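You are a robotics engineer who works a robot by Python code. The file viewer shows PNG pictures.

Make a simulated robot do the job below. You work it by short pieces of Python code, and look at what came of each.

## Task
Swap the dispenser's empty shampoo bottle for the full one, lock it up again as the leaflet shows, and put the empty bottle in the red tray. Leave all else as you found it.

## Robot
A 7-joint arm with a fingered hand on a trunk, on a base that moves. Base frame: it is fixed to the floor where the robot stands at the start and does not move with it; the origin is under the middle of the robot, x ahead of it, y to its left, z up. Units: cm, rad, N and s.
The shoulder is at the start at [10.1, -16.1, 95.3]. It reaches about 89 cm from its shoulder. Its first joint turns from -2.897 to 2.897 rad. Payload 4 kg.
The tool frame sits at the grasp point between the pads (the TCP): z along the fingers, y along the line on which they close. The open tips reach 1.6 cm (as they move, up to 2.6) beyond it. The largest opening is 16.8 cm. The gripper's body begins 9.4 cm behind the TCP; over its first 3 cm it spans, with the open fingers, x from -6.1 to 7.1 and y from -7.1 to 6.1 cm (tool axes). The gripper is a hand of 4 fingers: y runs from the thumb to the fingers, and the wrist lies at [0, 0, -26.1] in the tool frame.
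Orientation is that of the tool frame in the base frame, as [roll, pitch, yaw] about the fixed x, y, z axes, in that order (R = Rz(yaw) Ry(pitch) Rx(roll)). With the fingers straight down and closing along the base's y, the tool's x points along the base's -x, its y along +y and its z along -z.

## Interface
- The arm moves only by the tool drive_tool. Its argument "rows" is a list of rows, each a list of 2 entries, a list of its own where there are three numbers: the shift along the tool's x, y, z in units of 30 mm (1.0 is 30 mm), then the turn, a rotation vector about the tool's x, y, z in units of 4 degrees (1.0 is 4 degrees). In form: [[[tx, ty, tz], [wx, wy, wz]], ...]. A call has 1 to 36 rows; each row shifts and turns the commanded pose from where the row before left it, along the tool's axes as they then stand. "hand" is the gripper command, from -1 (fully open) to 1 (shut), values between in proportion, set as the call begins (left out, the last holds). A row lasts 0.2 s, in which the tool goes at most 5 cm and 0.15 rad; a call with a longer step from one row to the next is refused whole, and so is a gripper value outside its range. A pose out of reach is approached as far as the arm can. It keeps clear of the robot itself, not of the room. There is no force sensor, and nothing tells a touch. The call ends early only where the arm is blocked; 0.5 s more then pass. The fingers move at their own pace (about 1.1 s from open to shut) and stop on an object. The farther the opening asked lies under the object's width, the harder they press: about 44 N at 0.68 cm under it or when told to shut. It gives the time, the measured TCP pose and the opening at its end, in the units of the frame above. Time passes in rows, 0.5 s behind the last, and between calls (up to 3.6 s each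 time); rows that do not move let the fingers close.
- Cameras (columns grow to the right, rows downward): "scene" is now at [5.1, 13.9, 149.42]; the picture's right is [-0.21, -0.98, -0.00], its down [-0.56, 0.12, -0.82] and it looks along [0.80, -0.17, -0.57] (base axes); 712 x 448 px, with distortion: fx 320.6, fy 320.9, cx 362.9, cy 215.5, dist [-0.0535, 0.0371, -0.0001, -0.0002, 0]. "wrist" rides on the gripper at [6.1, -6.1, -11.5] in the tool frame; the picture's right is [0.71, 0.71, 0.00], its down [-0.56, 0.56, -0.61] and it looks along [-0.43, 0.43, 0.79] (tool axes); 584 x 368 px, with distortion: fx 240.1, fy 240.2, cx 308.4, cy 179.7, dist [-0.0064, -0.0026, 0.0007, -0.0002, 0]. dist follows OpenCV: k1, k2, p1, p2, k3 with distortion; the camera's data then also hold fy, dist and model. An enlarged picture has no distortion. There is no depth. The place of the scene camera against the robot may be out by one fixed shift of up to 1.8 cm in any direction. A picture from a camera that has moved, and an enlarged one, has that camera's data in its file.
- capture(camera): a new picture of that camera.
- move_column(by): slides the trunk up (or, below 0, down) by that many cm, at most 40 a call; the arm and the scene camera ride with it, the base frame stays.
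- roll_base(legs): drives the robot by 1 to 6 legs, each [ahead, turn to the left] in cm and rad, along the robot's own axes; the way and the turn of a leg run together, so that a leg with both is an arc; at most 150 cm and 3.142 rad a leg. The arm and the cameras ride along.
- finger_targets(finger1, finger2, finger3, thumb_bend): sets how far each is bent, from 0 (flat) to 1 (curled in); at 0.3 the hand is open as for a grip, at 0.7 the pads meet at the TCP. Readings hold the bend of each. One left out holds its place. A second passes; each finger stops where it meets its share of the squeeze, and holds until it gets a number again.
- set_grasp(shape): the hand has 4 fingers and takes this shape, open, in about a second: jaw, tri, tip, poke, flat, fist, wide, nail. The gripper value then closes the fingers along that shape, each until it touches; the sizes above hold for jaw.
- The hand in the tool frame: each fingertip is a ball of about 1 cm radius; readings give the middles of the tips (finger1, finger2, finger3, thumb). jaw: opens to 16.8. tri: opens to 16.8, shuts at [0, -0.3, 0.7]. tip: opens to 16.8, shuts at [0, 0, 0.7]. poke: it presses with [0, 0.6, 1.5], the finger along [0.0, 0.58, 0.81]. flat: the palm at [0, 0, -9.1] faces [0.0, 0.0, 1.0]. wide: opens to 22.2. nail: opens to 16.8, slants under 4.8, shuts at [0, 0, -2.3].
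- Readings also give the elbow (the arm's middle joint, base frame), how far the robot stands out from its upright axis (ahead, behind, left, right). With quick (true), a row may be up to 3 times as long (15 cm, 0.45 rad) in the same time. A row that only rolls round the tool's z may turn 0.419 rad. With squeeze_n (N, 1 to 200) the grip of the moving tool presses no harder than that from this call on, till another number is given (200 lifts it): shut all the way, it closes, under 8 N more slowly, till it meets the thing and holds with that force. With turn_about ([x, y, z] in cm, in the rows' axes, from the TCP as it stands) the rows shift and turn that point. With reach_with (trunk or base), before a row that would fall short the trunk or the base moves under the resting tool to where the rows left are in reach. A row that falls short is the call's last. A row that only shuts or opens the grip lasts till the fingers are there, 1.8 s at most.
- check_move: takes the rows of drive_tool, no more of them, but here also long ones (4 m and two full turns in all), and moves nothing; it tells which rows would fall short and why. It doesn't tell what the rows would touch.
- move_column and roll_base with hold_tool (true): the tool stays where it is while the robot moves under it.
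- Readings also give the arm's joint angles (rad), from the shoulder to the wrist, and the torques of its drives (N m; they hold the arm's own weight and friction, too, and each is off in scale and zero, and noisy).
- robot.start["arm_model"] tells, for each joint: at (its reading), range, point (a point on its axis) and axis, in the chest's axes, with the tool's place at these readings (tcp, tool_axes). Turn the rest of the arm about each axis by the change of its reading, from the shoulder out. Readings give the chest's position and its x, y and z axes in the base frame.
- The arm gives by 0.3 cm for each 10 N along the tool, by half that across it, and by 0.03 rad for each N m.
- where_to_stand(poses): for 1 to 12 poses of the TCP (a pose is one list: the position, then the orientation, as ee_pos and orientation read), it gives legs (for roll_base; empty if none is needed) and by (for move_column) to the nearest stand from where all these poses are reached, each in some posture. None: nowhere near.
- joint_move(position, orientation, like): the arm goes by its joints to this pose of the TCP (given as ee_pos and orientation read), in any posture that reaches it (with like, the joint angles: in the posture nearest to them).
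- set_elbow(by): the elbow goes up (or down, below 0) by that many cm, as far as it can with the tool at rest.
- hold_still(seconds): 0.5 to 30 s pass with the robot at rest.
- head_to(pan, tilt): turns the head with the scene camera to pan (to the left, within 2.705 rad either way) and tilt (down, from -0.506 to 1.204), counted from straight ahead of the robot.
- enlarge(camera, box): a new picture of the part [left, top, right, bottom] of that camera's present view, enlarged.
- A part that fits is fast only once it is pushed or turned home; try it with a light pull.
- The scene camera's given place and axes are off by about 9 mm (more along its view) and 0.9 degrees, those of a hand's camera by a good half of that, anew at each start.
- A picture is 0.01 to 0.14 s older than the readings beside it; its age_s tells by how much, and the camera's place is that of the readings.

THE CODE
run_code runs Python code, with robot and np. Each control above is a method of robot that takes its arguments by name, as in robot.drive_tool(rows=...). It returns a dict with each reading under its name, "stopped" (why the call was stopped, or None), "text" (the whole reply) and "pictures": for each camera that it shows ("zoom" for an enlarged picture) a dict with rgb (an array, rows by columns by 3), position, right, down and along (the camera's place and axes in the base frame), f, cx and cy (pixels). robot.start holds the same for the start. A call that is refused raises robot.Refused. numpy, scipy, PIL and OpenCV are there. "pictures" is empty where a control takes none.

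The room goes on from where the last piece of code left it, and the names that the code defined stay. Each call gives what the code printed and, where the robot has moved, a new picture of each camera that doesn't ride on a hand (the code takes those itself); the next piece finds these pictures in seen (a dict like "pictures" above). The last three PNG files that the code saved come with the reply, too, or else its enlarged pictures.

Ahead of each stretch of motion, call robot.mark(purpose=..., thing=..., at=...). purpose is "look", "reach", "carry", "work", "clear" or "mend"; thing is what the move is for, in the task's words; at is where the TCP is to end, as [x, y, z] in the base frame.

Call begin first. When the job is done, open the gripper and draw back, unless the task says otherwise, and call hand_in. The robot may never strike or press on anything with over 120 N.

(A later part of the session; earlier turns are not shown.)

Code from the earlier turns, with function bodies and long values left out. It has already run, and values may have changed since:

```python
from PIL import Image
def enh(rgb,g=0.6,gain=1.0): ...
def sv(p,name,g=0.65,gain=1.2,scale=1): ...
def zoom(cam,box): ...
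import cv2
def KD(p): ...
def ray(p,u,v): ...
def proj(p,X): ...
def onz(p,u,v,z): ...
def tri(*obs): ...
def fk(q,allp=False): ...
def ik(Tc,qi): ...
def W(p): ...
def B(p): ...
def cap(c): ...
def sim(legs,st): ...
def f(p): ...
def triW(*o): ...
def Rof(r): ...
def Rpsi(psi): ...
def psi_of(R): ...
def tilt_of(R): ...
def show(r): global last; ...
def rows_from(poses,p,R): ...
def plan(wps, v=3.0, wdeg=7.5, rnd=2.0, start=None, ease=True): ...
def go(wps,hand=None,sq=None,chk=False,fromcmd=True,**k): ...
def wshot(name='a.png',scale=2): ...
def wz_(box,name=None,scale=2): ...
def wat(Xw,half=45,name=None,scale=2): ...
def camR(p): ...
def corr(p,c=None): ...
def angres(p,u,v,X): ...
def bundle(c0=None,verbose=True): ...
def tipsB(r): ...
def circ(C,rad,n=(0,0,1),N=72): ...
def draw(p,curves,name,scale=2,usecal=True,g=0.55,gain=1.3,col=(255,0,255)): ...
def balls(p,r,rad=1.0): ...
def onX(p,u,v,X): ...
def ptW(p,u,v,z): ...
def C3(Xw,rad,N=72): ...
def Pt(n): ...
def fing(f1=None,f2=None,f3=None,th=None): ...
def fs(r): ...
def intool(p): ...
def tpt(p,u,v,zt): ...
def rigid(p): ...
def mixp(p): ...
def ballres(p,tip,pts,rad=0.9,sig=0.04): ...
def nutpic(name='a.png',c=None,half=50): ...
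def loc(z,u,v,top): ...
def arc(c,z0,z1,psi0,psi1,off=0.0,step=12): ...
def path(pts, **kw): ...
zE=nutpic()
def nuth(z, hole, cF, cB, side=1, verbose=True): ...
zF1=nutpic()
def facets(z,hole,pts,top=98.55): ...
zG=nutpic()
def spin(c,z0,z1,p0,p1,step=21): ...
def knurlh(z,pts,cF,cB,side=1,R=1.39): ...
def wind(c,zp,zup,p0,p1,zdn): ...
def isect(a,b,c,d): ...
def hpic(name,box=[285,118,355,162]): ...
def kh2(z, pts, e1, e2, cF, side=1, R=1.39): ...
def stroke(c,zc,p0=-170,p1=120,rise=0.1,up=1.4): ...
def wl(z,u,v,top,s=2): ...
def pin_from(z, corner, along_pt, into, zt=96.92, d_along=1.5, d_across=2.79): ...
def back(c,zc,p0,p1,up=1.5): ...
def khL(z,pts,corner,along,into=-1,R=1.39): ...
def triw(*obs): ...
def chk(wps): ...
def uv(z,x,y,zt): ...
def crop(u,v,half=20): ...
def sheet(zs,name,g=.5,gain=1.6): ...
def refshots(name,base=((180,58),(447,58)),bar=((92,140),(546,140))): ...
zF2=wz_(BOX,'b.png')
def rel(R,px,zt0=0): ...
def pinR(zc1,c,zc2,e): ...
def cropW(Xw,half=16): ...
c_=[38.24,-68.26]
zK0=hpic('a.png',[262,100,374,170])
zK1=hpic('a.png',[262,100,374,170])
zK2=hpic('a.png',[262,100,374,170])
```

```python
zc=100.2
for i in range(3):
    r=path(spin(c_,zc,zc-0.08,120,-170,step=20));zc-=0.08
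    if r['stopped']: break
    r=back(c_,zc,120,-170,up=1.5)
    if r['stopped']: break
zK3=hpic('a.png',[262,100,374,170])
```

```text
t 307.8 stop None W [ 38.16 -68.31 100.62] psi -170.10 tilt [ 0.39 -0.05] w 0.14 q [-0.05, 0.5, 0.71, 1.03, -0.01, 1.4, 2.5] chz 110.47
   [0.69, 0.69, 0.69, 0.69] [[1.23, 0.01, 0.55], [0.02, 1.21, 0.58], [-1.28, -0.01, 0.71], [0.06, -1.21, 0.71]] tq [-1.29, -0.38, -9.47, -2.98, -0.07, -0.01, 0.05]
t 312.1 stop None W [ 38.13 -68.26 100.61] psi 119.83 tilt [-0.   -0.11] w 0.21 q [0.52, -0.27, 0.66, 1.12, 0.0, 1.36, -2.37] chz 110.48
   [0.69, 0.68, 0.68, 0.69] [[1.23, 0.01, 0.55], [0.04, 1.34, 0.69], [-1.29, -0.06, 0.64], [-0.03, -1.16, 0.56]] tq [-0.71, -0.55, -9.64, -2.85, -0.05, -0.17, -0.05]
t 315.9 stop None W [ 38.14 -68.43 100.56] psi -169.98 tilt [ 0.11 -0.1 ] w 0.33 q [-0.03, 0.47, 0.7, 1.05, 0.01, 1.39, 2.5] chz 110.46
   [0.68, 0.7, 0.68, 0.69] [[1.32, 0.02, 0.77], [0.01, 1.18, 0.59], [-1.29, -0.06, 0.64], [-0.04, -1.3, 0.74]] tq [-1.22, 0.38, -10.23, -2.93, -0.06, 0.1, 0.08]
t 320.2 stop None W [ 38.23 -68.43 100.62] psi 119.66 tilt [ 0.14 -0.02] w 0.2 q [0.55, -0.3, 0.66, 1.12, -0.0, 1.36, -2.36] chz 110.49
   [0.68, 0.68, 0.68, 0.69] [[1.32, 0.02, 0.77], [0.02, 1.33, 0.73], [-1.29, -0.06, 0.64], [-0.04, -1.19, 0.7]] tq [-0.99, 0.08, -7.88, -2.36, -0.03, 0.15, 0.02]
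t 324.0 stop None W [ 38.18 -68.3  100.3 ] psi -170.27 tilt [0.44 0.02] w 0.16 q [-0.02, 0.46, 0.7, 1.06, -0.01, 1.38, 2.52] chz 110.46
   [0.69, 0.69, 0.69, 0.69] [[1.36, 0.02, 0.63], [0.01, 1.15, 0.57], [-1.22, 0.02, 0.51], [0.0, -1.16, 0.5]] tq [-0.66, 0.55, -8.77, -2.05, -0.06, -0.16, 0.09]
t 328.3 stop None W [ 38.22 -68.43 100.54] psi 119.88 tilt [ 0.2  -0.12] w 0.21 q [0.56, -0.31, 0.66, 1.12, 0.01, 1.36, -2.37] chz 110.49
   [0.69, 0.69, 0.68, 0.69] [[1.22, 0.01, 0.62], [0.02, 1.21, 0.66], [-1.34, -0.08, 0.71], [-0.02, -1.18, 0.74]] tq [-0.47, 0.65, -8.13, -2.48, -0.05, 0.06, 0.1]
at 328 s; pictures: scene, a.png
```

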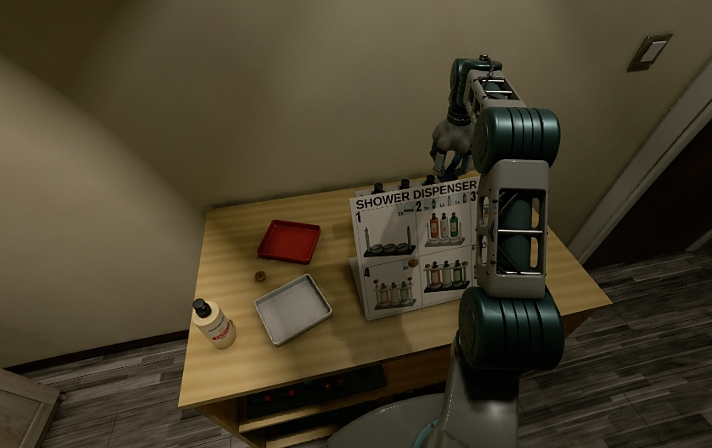

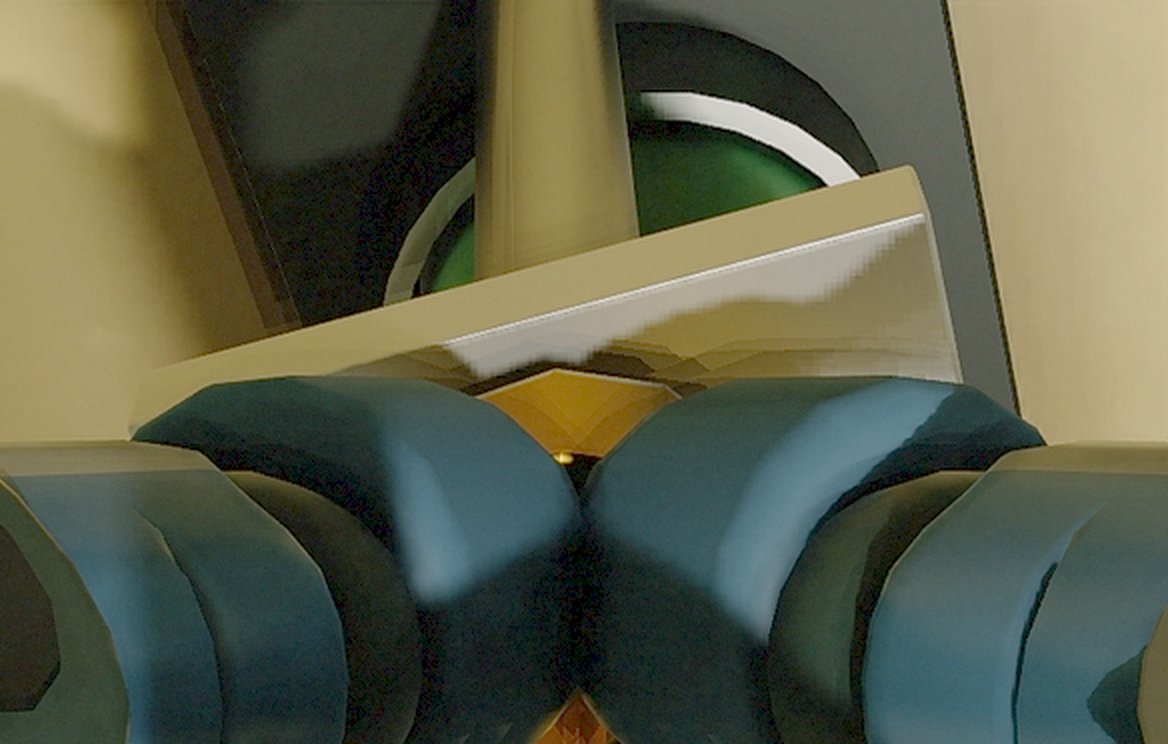

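```python
kh2(zK3,[(555,369),(667,386)],(925,215),(445,343),None)
```

```text
[(0.541, 22.3), (0.569, 20.8)] [0.08 0.08 3.62] [ 38.12 -68.4   96.92]
at 328 s; pictures: none, as the robot has not moved
```

```python
r=path(spin(c_,zc,zc-0.1,120,-170,step=20));zc-=0.1
zK4=hpic('a.png',[262,100,374,170])
```

```text
t 332.1 stop None W [ 38.   -68.43 100.38] psi -170.33 tilt [ 0.2  -0.31] w 0.15 q [-0.01, 0.44, 0.69, 1.08, 0.02, 1.37, 2.5] chz 110.47
   [0.69, 0.69, 0.69, 0.69] [[1.22, 0.01, 0.62], [-0.03, 1.18, 0.55], [-1.24, -0.02, 0.64], [-0.02, -1.18, 0.74]] tq [-1.6, 0.43, -8.85, -2.75, -0.17, -0.56, 0.09]
at 332 s; pictures: scene, a.png
```

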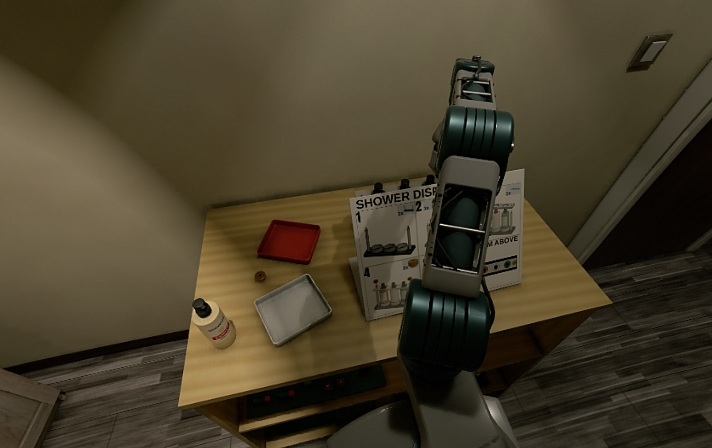

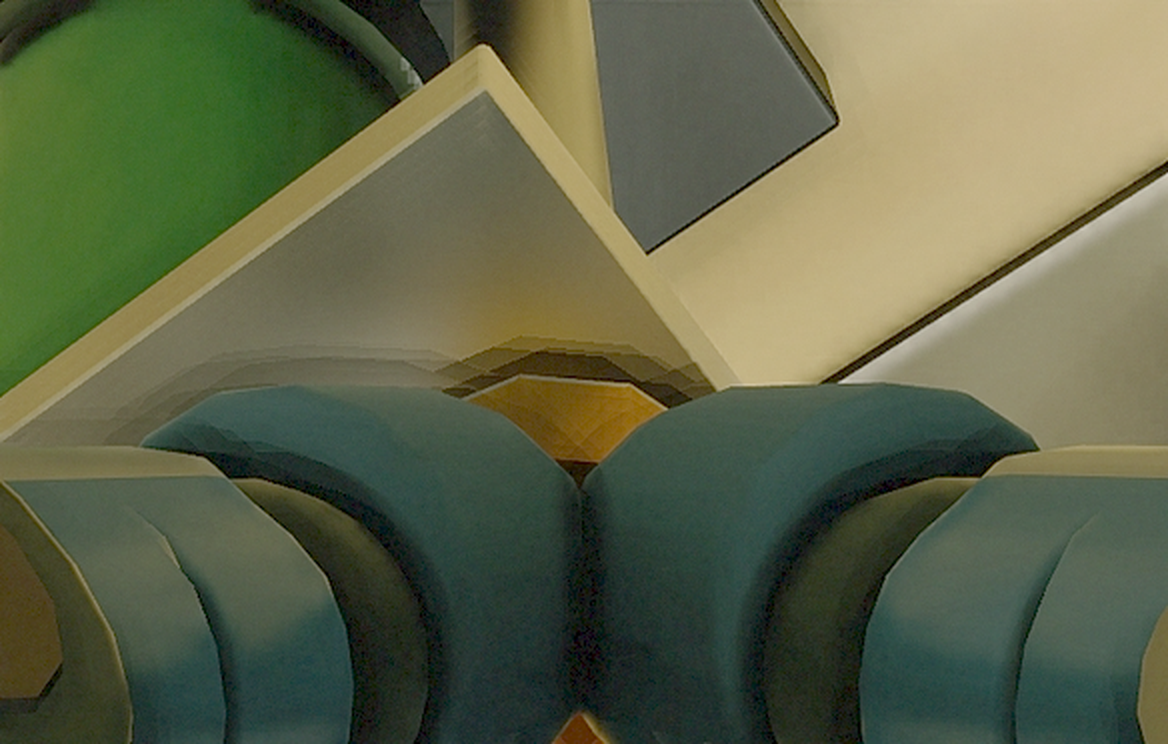

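```python
kh2(zK4,[(521,375),(631,383)],(487,91),(715,387),None,side=-1)
zc=99.5
r=path([[*c_,100.9,-170],[*c_,101.4,-170]]+spin(c_,101.4,101.4,-170,120,step=22)+[[*c_,100.6,120],[*c_,100.0,120],[*c_,zc,120]])
zK5=hpic('a.png',[262,100,374,170])
```

```text
[(0.428, 5.2), (0.418, 4.6)] [-0.04 -0.02  3.46] [ 38.03 -68.41  96.92]
t 336.6 stop None W [ 38.11 -68.45 100.34] psi 119.77 tilt [ 0.26 -0.22] w 0.23 q [0.56, -0.32, 0.67, 1.11, 0.0, 1.36, -2.36] chz 110.5
   [0.69, 0.69, 0.68, 0.69] [[1.22, 0.01, 0.62], [0.09, 1.23, 0.67], [-1.36, 0.02, 0.69], [0.05, -1.38, 0.7]] tq [-1.46, -0.1, -4.27, -0.89, -0.03, -0.15, 0.03]
at 337 s; pictures: scene, a.png
```

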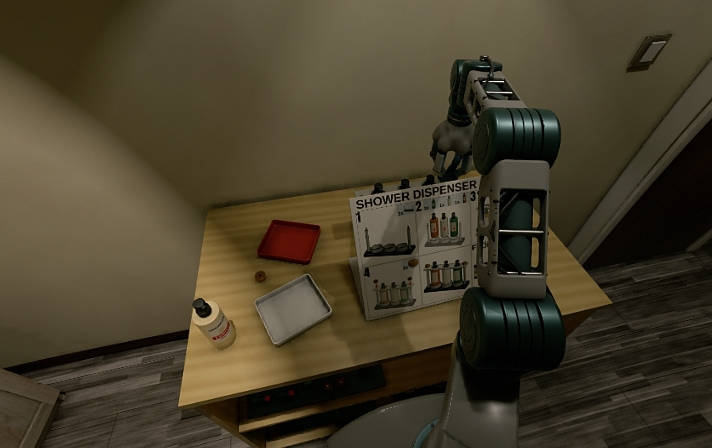

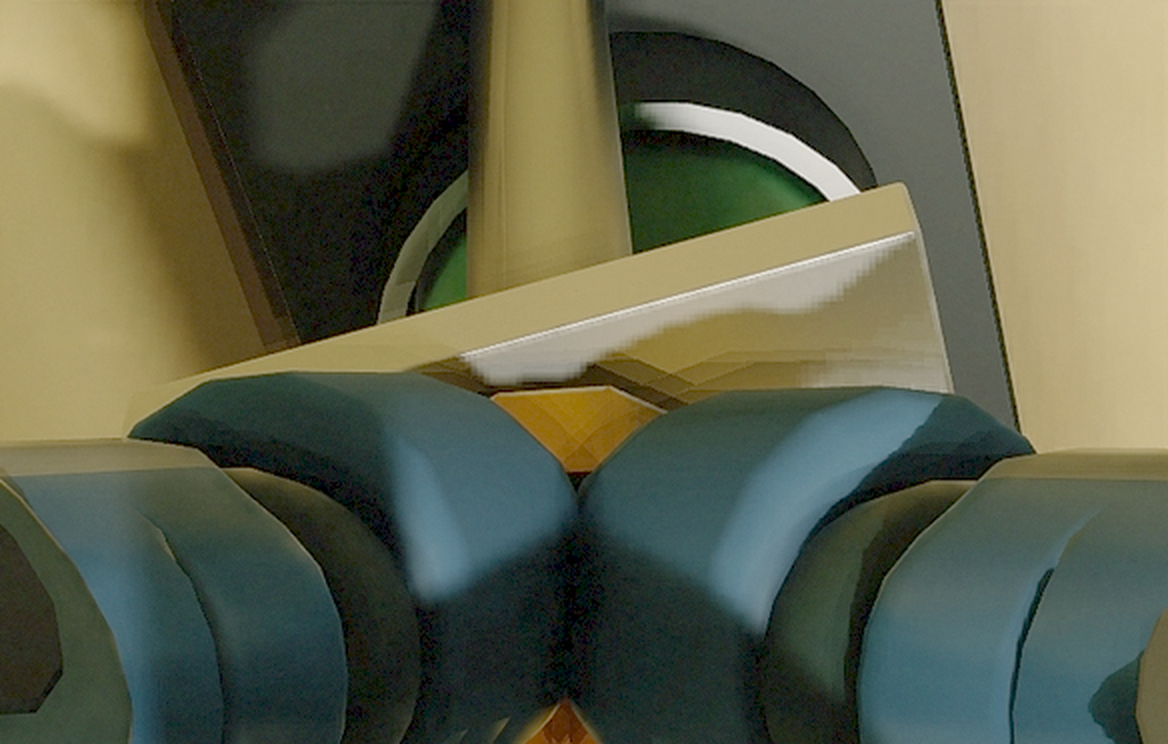

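```python
kh2(zK5,[(498,394),(609,387)],(915,234),(465,357),None)
r=path(spin(c_,zc,zc,120,45,step=15))
zK6=hpic('a.png',[262,100,374,170])
```

```text
[(0.43, 5.3), (0.455, 4.5)] [-0.01  0.07  3.42] [ 38.1  -68.39  96.92]
t 338.4 stop None W [ 38.08 -68.43 100.34] psi 44.76 tilt [ 0.39 -0.02] w 0.14 q [0.42, -0.12, 0.64, 1.16, -0.01, 1.33, -1.09] chz 110.48
   [0.69, 0.69, 0.68, 0.69] [[1.09, 0.0, 0.67], [0.09, 1.23, 0.67], [-1.22, 0.03, 0.81], [-0.02, -1.23, 0.84]] tq [-2.28, -0.11, -4.78, -0.86, -0.18, -0.71, 0.13]
at 338 s; pictures: scene, a.png
```

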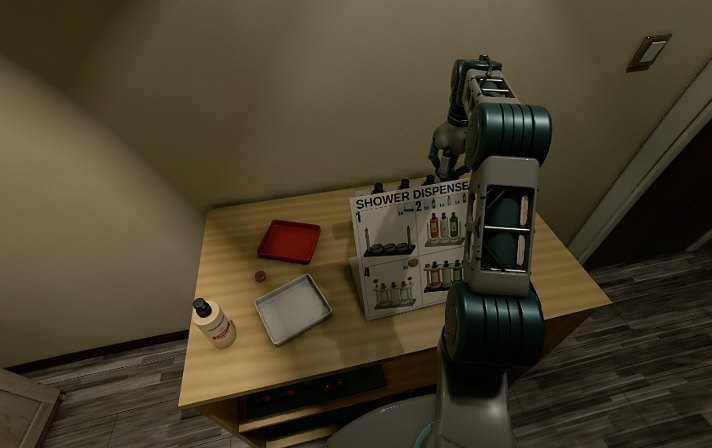

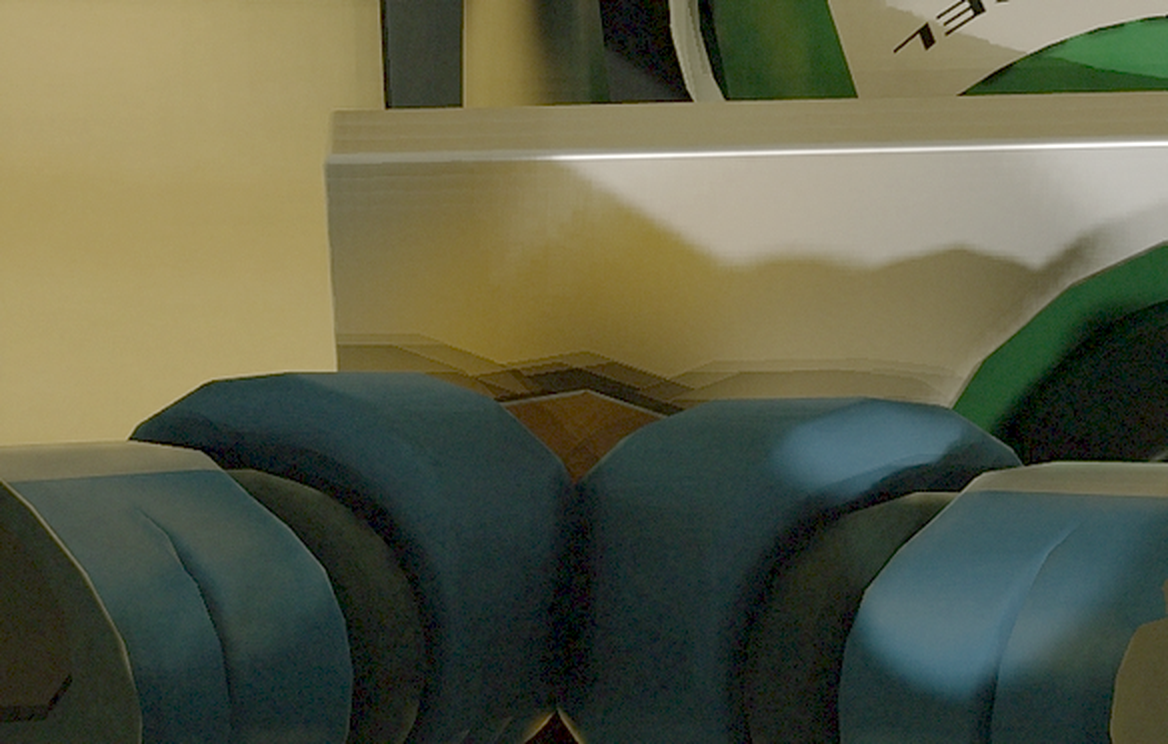

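```python
kh2(zK6,[(585,390)],(326,163),(337,372),None)
khL(zK6,[(585,390)],(326,163),(1160,146),into=1)
khL(zK6,[(585,390)],(326,163),(1160,146),into=-1)
```

```text
[(0.434, 23.7)] [-0.09  0.07  3.42] [ 38.22 -68.45  96.92]
[(11.068, 8.8)] [ 3.79 -3.97  3.42] [ 32.62 -68.54  96.88]
[(0.469, 24.9)] [-0.06  0.08  3.42] [ 38.2  -68.42  96.92]
at 338 s; pictures: none, as the robot has not moved
```

```python
r=path(spin(c_,zc,zc,45,0,step=15))
zK7=hpic('a.png',[262,100,374,170])
```

```text
t 339.8 stop None W [ 38.09 -68.39 100.27] psi 0.13 tilt [0.32 0.06] w 0.22 q [0.32, 0.01, 0.64, 1.17, -0.01, 1.33, -0.34] chz 110.47
   [0.7, 0.7, 0.68, 0.69] [[1.11, 0.04, 0.56], [-0.07, 1.12, 0.58], [-1.39, 0.03, 0.71], [-0.03, -1.3, 0.72]] tq [0.21, 0.32, -5.59, -1.65, -0.05, -0.62, 0.18]
at 340 s; pictures: scene, a.png
```

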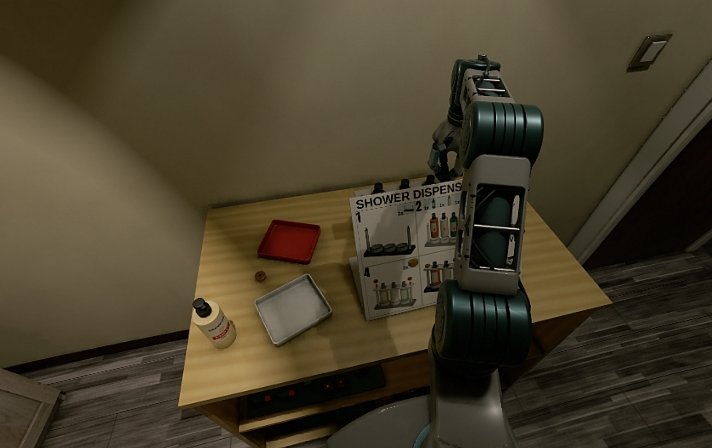

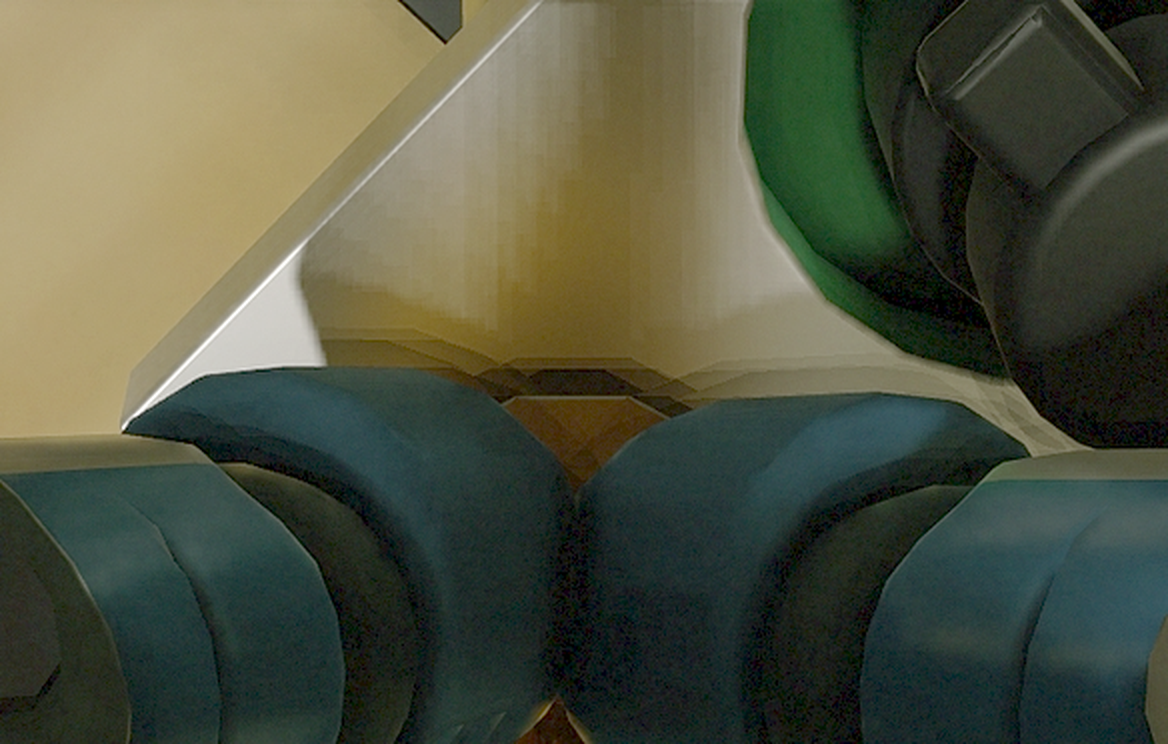

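```python
khL(zK7,[(515,396),(626,396)],(122,428),(540,3),into=-1)
```

```text
[(0.454, 0.6), (0.452, 0.1)] [-0.02  0.07  3.35] [ 38.18 -68.41  96.92]
at 340 s; pictures: none, as the robot has not moved
```

```python
r=path(spin(c_,zc,zc-0.2,0,-45,step=12));zc-=0.2
zK8=hpic('a.png',[262,100,374,170]);w_=wshot('b.png')
```

```text
t 341.3 stop None W [ 38.12 -68.36 100.3 ] psi -44.80 tilt [ 0.92 -0.43] w 0.18 q [0.22, 0.13, 0.63, 1.18, 0.0, 1.31, 0.4] chz 110.49
   [0.7, 0.7, 0.67, 0.69] [[1.08, -0.04, 0.64], [0.06, 0.99, 0.7], [-1.38, -0.07, 0.79], [-0.03, -1.31, 0.86]] tq [0.65, 0.41, -2.87, 0.77, 0.24, -0.06, 0.11]
at 341 s; pictures: scene, a.png, b.png
```

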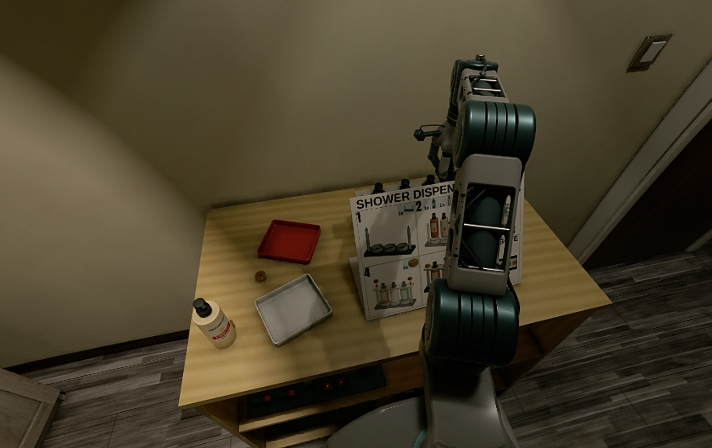

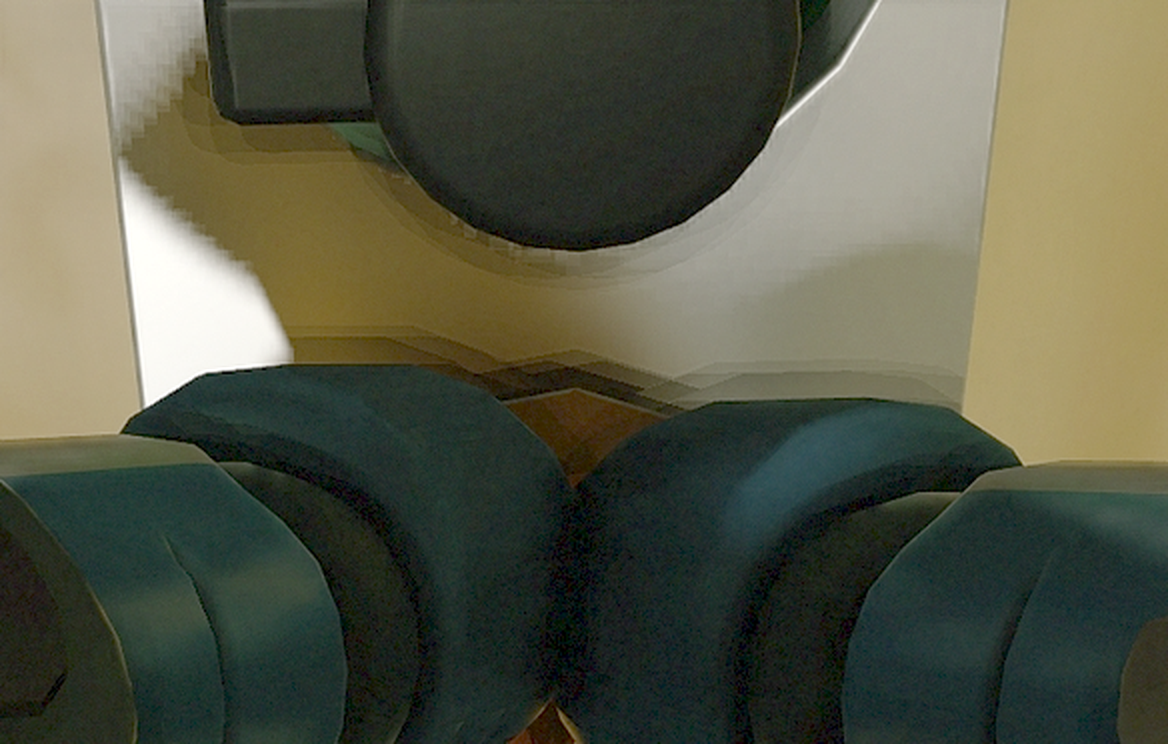

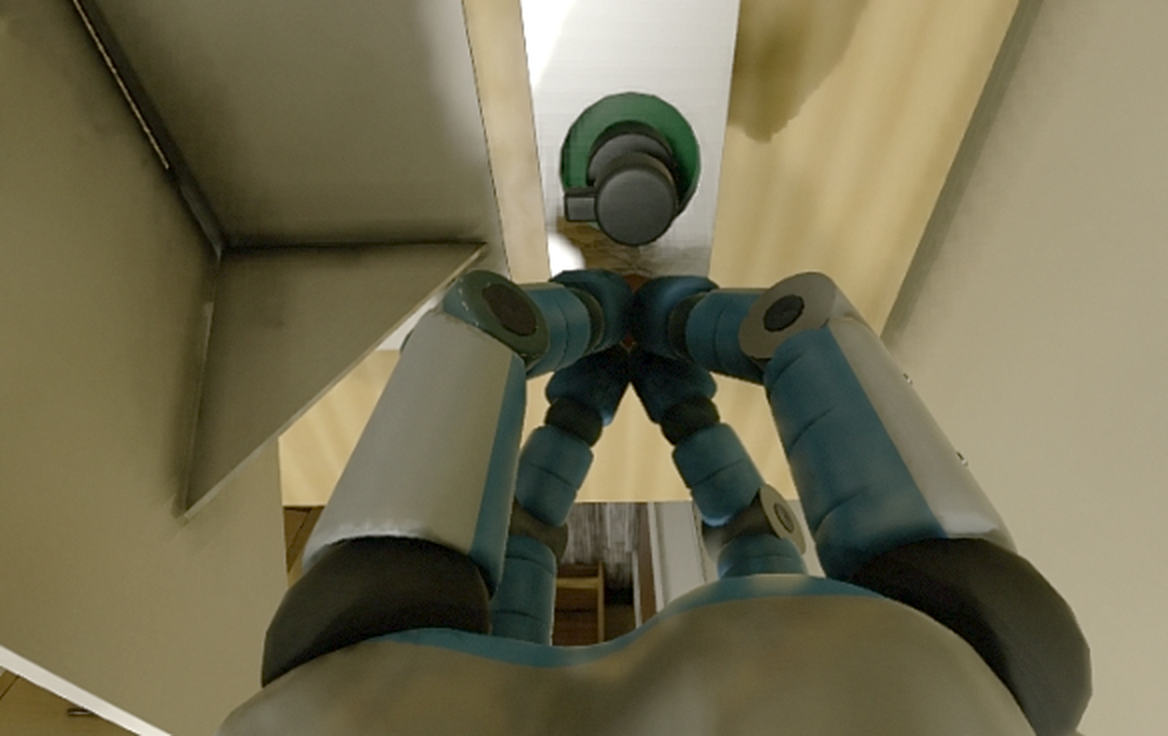

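```python
def edgeang(z,pairs,zt=97.37):
    out=[]
    for a,b in pairs:
        d=wl(z,*b,zt)-wl(z,*a,zt);out.append(round(float((np.degrees(np.arctan2(d[1],d[0]))+15)%30),1))
    print(out)
ims=[]
for z in (zK5,zK6,zK7,zK8):
    im=enh(z['rgb'],.5,1.8)[170:233,242:342];ims.append(cv2.resize(im,None,fx=5.84,fy=5.84,interpolation=cv2.INTER_CUBIC)[:367,:584])
Image.fromarray(np.vstack([np.hstack(ims[:2]),np.hstack(ims[2:])])).save('a.png')
edgeang(zK5,[((498,394),(609,387))]);edgeang(zK6,[((500,404),(585,390)),((585,390),(668,415))]);edgeang(zK7,[((515,396),(626,396))]);edgeang(zK8,[((500,405),(574,389)),((574,389),(665,412))])
```

```text
[4.1]
[25.4, 26.5]
[0.2]
[28.6, 29.3]
at 341 s; pictures: a.png
```

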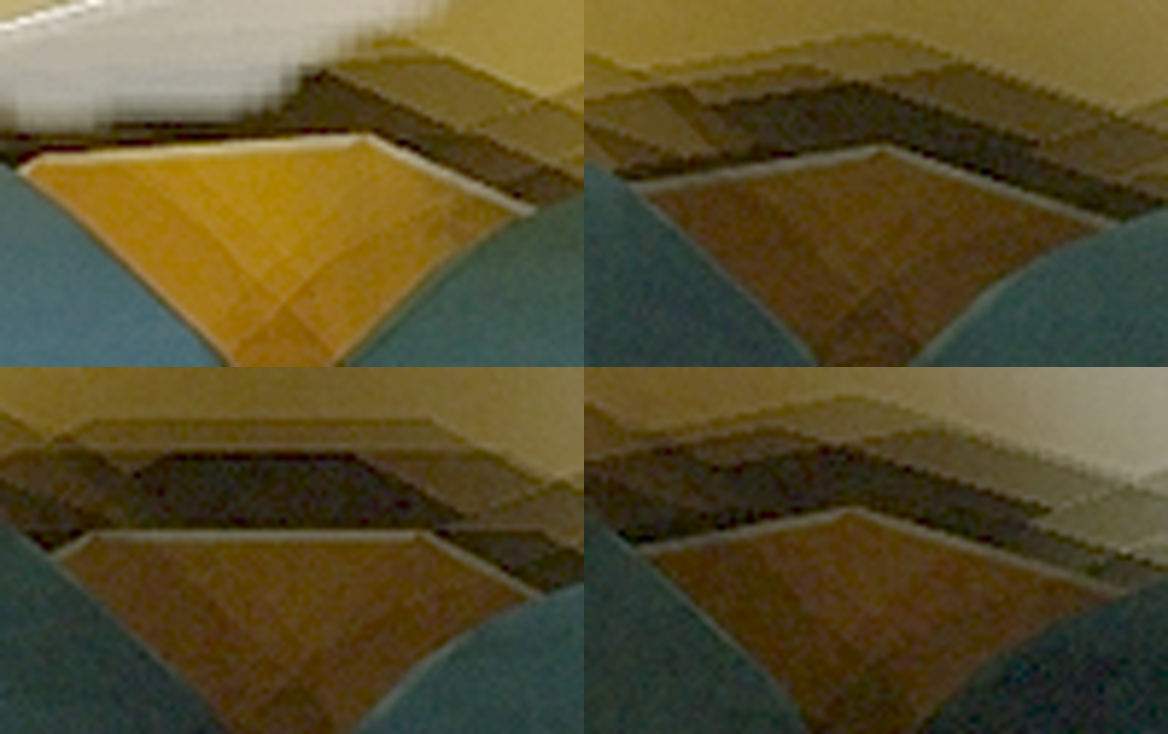

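```python
r=path(spin(c_,zc,zc,-45,-65,step=10))
zK9=hpic('a.png',[262,100,374,170])
```

```text
t 342.5 stop None W [ 38.12 -68.4  100.31] psi -64.68 tilt [ 0.72 -0.46] w 0.25 q [0.18, 0.18, 0.64, 1.16, 0.01, 1.33, 0.72] chz 110.48
   [0.68, 0.69, 0.69, 0.69] [[1.3, -0.02, 0.64], [0.02, 1.05, 0.77], [-1.34, -0.1, 0.59], [0.01, -1.09, 0.62]] tq [1.33, 0.59, -2.12, 0.67, 0.24, 0.11, 0.1]
at 342 s; pictures: scene, a.png
```

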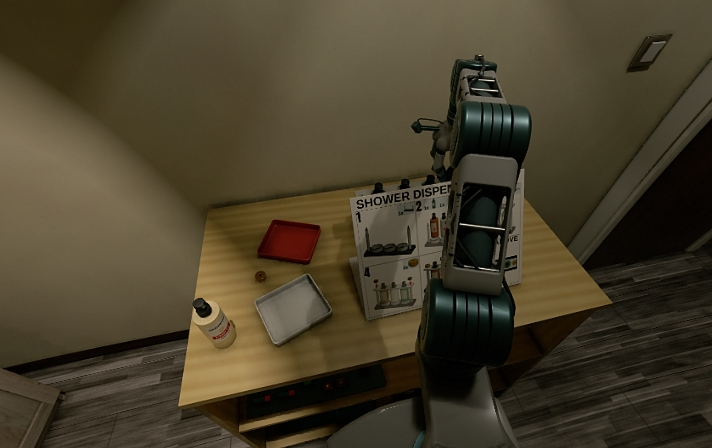

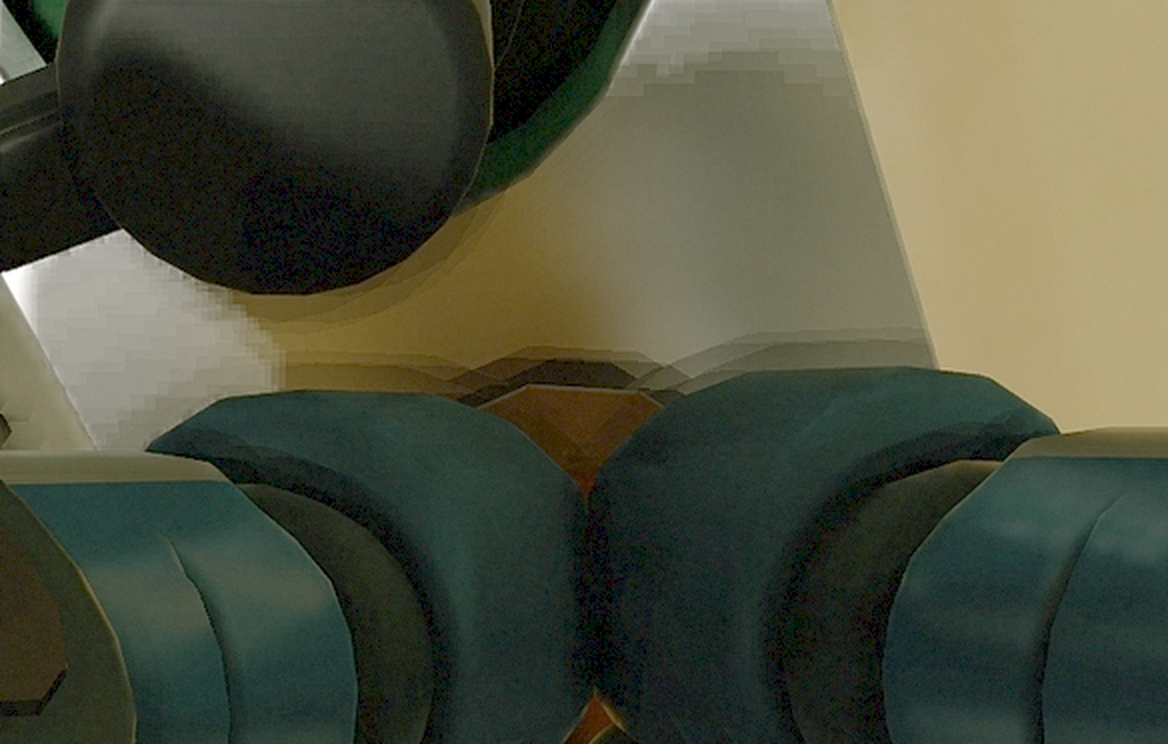

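```python
edgeang(zK9,[((529,384),(640,391)),((478,407),(529,384))])
for nm_ in ('zF1','zF2','zG','zE'):
    z=globals()[nm_];print(nm_,W(z['p']),psi_of(z['R']))
sheet([zE,zF1,zF2,zG],'a.png')
```

```text
[21.1, 21.9]
zF1 [ 38.24 -68.47  99.25] -44.96548334616957
zF2 [ 17.01 -22.95  98.64] -114.46548035677662
zG [ 38.28 -68.29 101.21] -44.79381246886853
zE [ 38.05 -68.67  99.27] 53.124925136741155
at 342 s; pictures: a.png
```

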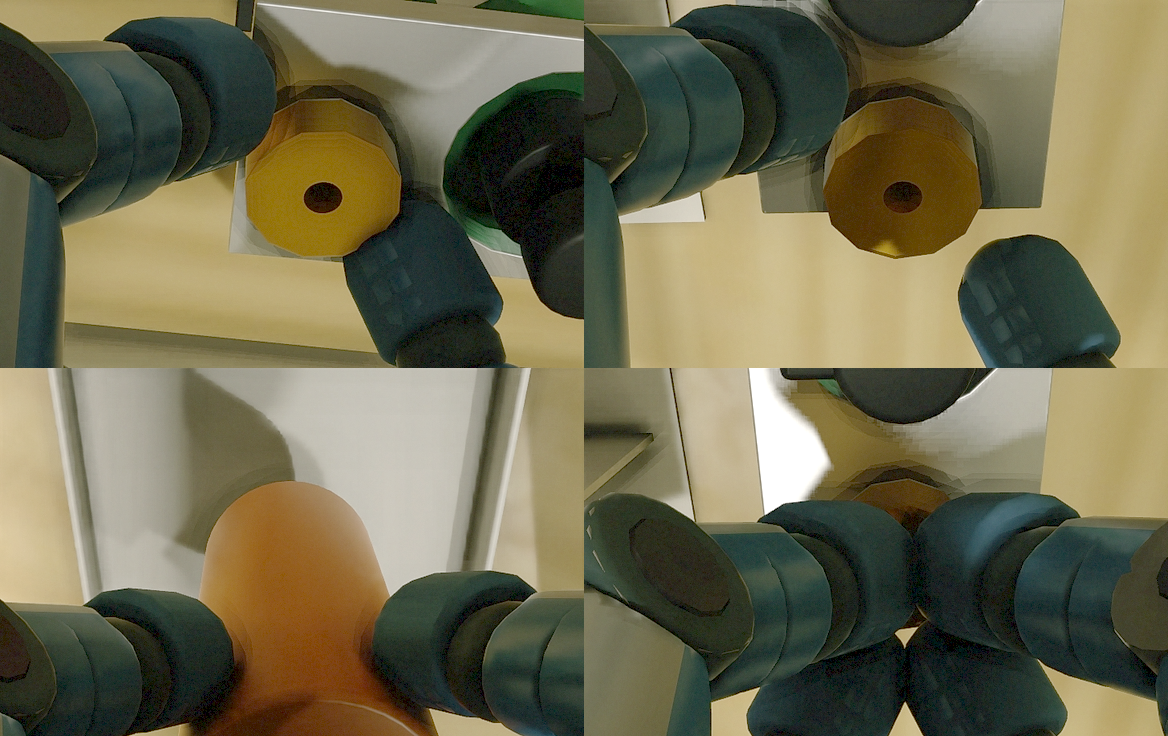

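```python
r=path(spin(c_,zc,zc,-65,-85,step=10))
zK10=hpic('a.png',[262,100,374,170])
```

```text
t 343.6 stop None W [ 38.06 -68.43 100.26] psi -84.73 tilt [ 0.5  -0.39] w 0.1 q [0.15, 0.24, 0.65, 1.15, 0.01, 1.33, 1.06] chz 110.47
   [0.69, 0.65, 0.7, 0.68] [[1.11, 0.05, 0.64], [-0.04, 1.72, 1.0], [-1.15, -0.03, 0.6], [0.01, -1.09, 0.62]] tq [-1.77, 0.02, -3.13, 0.75, -0.16, 0.03, 0.19]
at 344 s; pictures: scene, a.png
```

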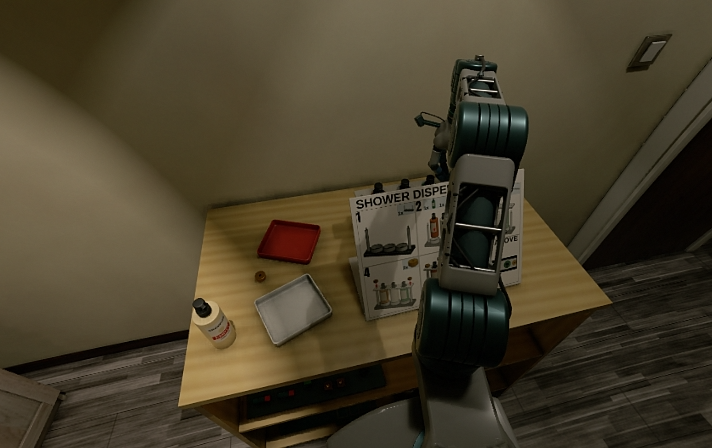

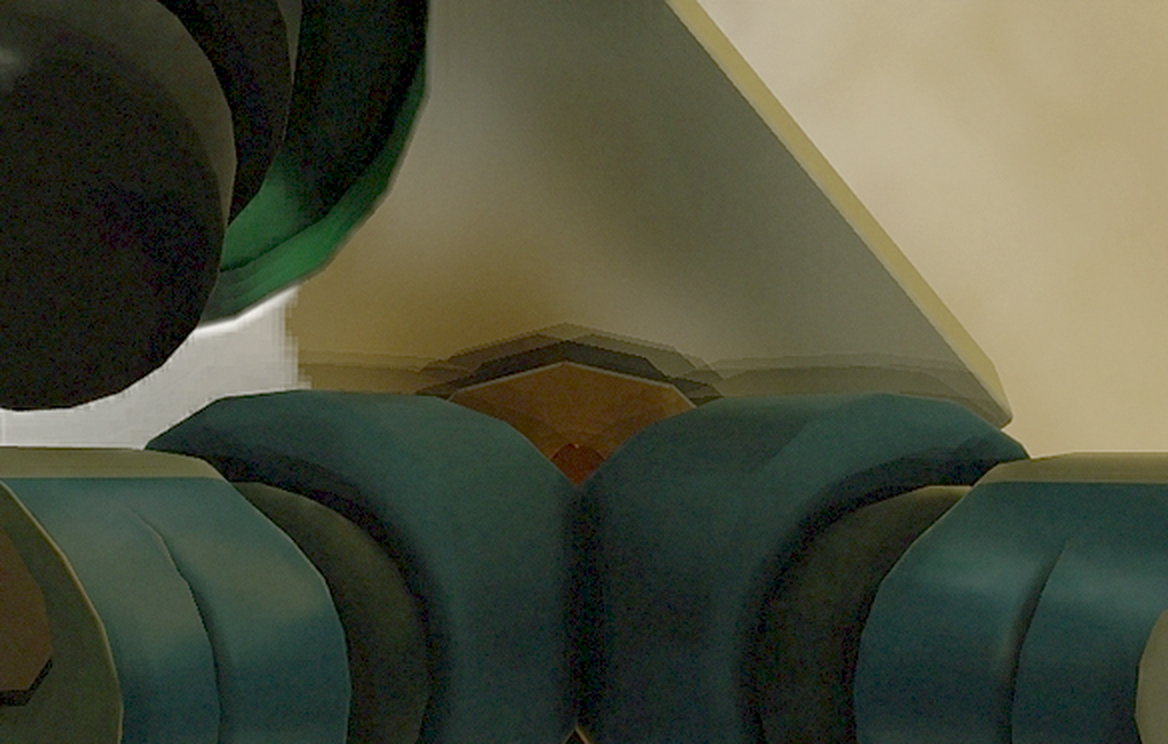

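```python
edgeang(zK10,[((452,394),(562,362)),((562,362),(672,385))])
khL(zK10,[(452,394),(562,362),(672,385)],(1010,420),(668,3),into=1)
```

```text
[23.1, 22.2]
[(0.599, 21.4), (0.528, 20.4), (0.443, 18.7)] [ 0.1  -0.15  3.34] [ 38.18 -68.29  96.92]
at 344 s; pictures: none, as the robot has not moved
```

```python
robot.mark(purpose='clear',thing='thumb nut',at=B([*c_,103.5]).tolist())
r=path([[*c_,100.2,-85],[*c_,101.2,-85],[*c_,102.2,-83]])
r=go([[*c_,103.5,-45]],hand=0.5);fs(r)
zR1=hpic('a.png',[250,95,384,179])
```

```text
t 344.6 stop None W [ 38.04 -68.5  101.87] psi -83.30 tilt [ 0.14 -0.19] w 0.24 q [0.16, 0.22, 0.64, 1.1, 0.0, 1.4, 1.04] chz 110.43
   [0.68, 0.62, 0.69, 0.69] [[1.13, 0.07, 0.69], [-0.05, 2.23, 1.19], [-1.13, -0.03, 0.7], [0.03, -1.25, 0.71]] tq [0.03, -0.05, -14.02, -6.15, -0.09, 0.15, 0.0]
t 346.5 stop None W [ 38.19 -68.41 103.33] psi -45.31 tilt [0.23 0.02] w 4.02 q [0.24, 0.12, 0.63, 1.08, -0.0, 1.43, 0.42] chz 110.44
   [0.6, 0.6, 0.6, 0.61] [[3.15, 0.02, 0.61], [-0.04, 2.97, 0.76], [-2.91, 0.04, 0.68], [-0.03, -2.98, 0.74]] tq [0.55, 0.08, -14.33, -5.66, -0.07, -0.02, 0.06]
at 346 s; pictures: scene, a.png
```

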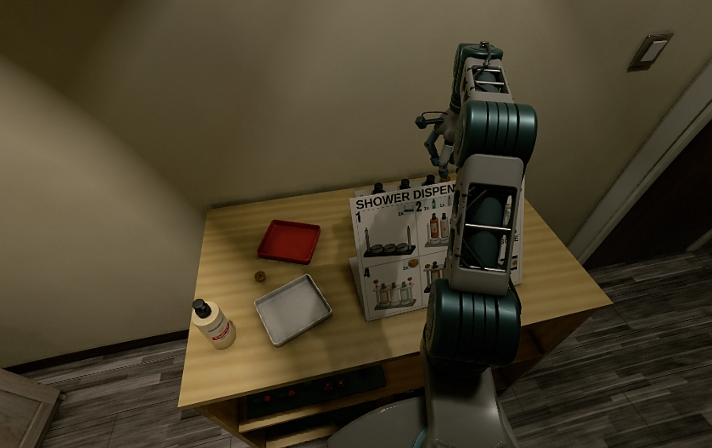

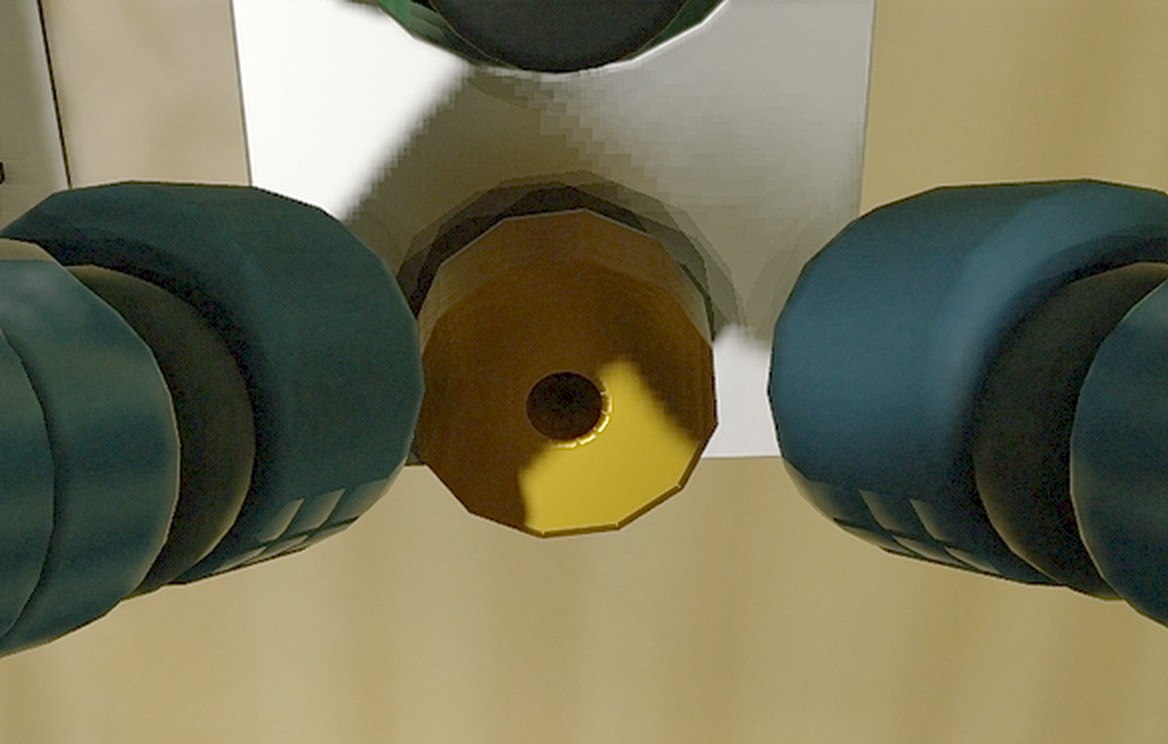

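```python
def X2(a,b,c,d):
    l=np.cross([*a,1],[*b,1]);m=np.cross([*c,1],[*d,1]);p=np.cross(l,m);return p[:2]/p[2]
cF_=X2((232,0),(249,185),(408,465),(775,456));cB_=X2((875,0),(859,215),(408,465),(775,456));print(cF_,cB_)
print(nuth(zR1,(564,406),cF_,cB_,1)[0])
edgeang(zR1,[((505,217),(584,209)),((584,209),(656,238))]);edgeang(zR1,[((543,537),(620,529)),((468,513),(543,537))],98.53)
sv(zF1,'a.png',scale=2,g=.5,gain=1.5)
```

```text
[275.03 468.26] [841.19 454.38]
w 5.696 h 1.625 miss 0.051 pin tool [ 0.04 -0.18  6.06] W [ 38.11 -68.25  97.27]
1.6248899583264347
[20.9, 22.0]
[21.7, 24.2]
at 346 s; pictures: a.png
```

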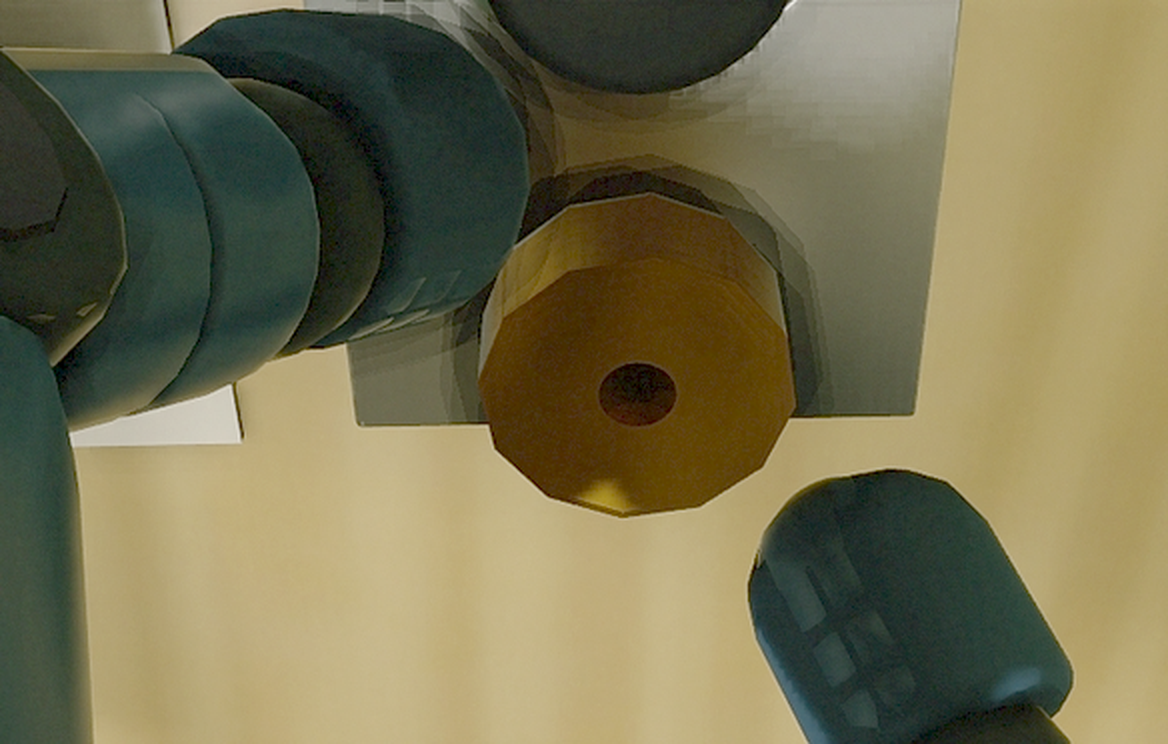

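```python
print(nuth(zF1,(637,394),(357,426),(915,414),1)[0])
edgeang(zF1,[((568,206),(650,193)),((650,193),(727,217))])
# unscaled measure: hole against the bar's end edge
def hrel(z,hole,e1,e2):
    a=wl(z,*e1,96.92);b=wl(z,*e2,96.92);d=(b-a)/np.linalg.norm(b-a);n=np.array([-d[1],d[0],0])
    f=lambda h:abs((wl(z,*hole,96.92+h)-a)@n)-1.5
    hs=np.linspace(1,2.4,141);k=np.argmin([abs(f(h)) for h in hs]);return hs[k]
print(hrel(zF1,(637,394),(357,426),(915,414)),hrel(zR1,(564,406),(408,465),(775,456)))
```

```text
w 5.591 h 1.653 miss 0.007 pin tool [ 0.04 -0.13  2.32] W [ 38.17 -68.35  96.93]
1.6533989118298367
[25.5, 26.0]
1.65 1.6
at 346 s; pictures: none, as the robot has not moved
```

```python
NBp=np.array([28.15,-15.5])
robot.mark(purpose='reach',thing='thumb nut',at=B([*NBp,83.85]).tolist())
wp=[[38.2,-60,104.5,-35],[38,-34,104,15],[29.5,-17,97,45],[*NBp,92,45],[*NBp,87.5,45]]
go(wp,chk=True)
r=go(wp,v=3.3,rnd=3);fs(r)
zB_=wat([*NBp,83.3],40,'b.png')
```

```text
24 every row is in reach
fingertips at the last pose, as now bent (base frame): [[86.8, 4.0, 86.7], [91.0, 2.8, 86.6], [89.8, -1.3, 86.6], [85.7, -0.1, 86.6]]
t 351.3 stop None W [ 28.52 -15.56  87.19] psi 44.59 tilt [ 0.06 -0.02] w 4.03 q [-0.28, -0.42, 0.67, 1.59, 0.0, 0.88, -0.11] chz 110.44
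   [0.6, 0.6, 0.6, 0.61] [[3.15, 0.02, 0.61], [-0.04, 2.97, 0.76], [-2.91, 0.04, 0.68], [-0.03, -2.98, 0.74]] tq [-1.11, 0.03, -13.73, -4.73, -0.09, 0.02, 0.09]
at 351 s; pictures: scene, b.png
```

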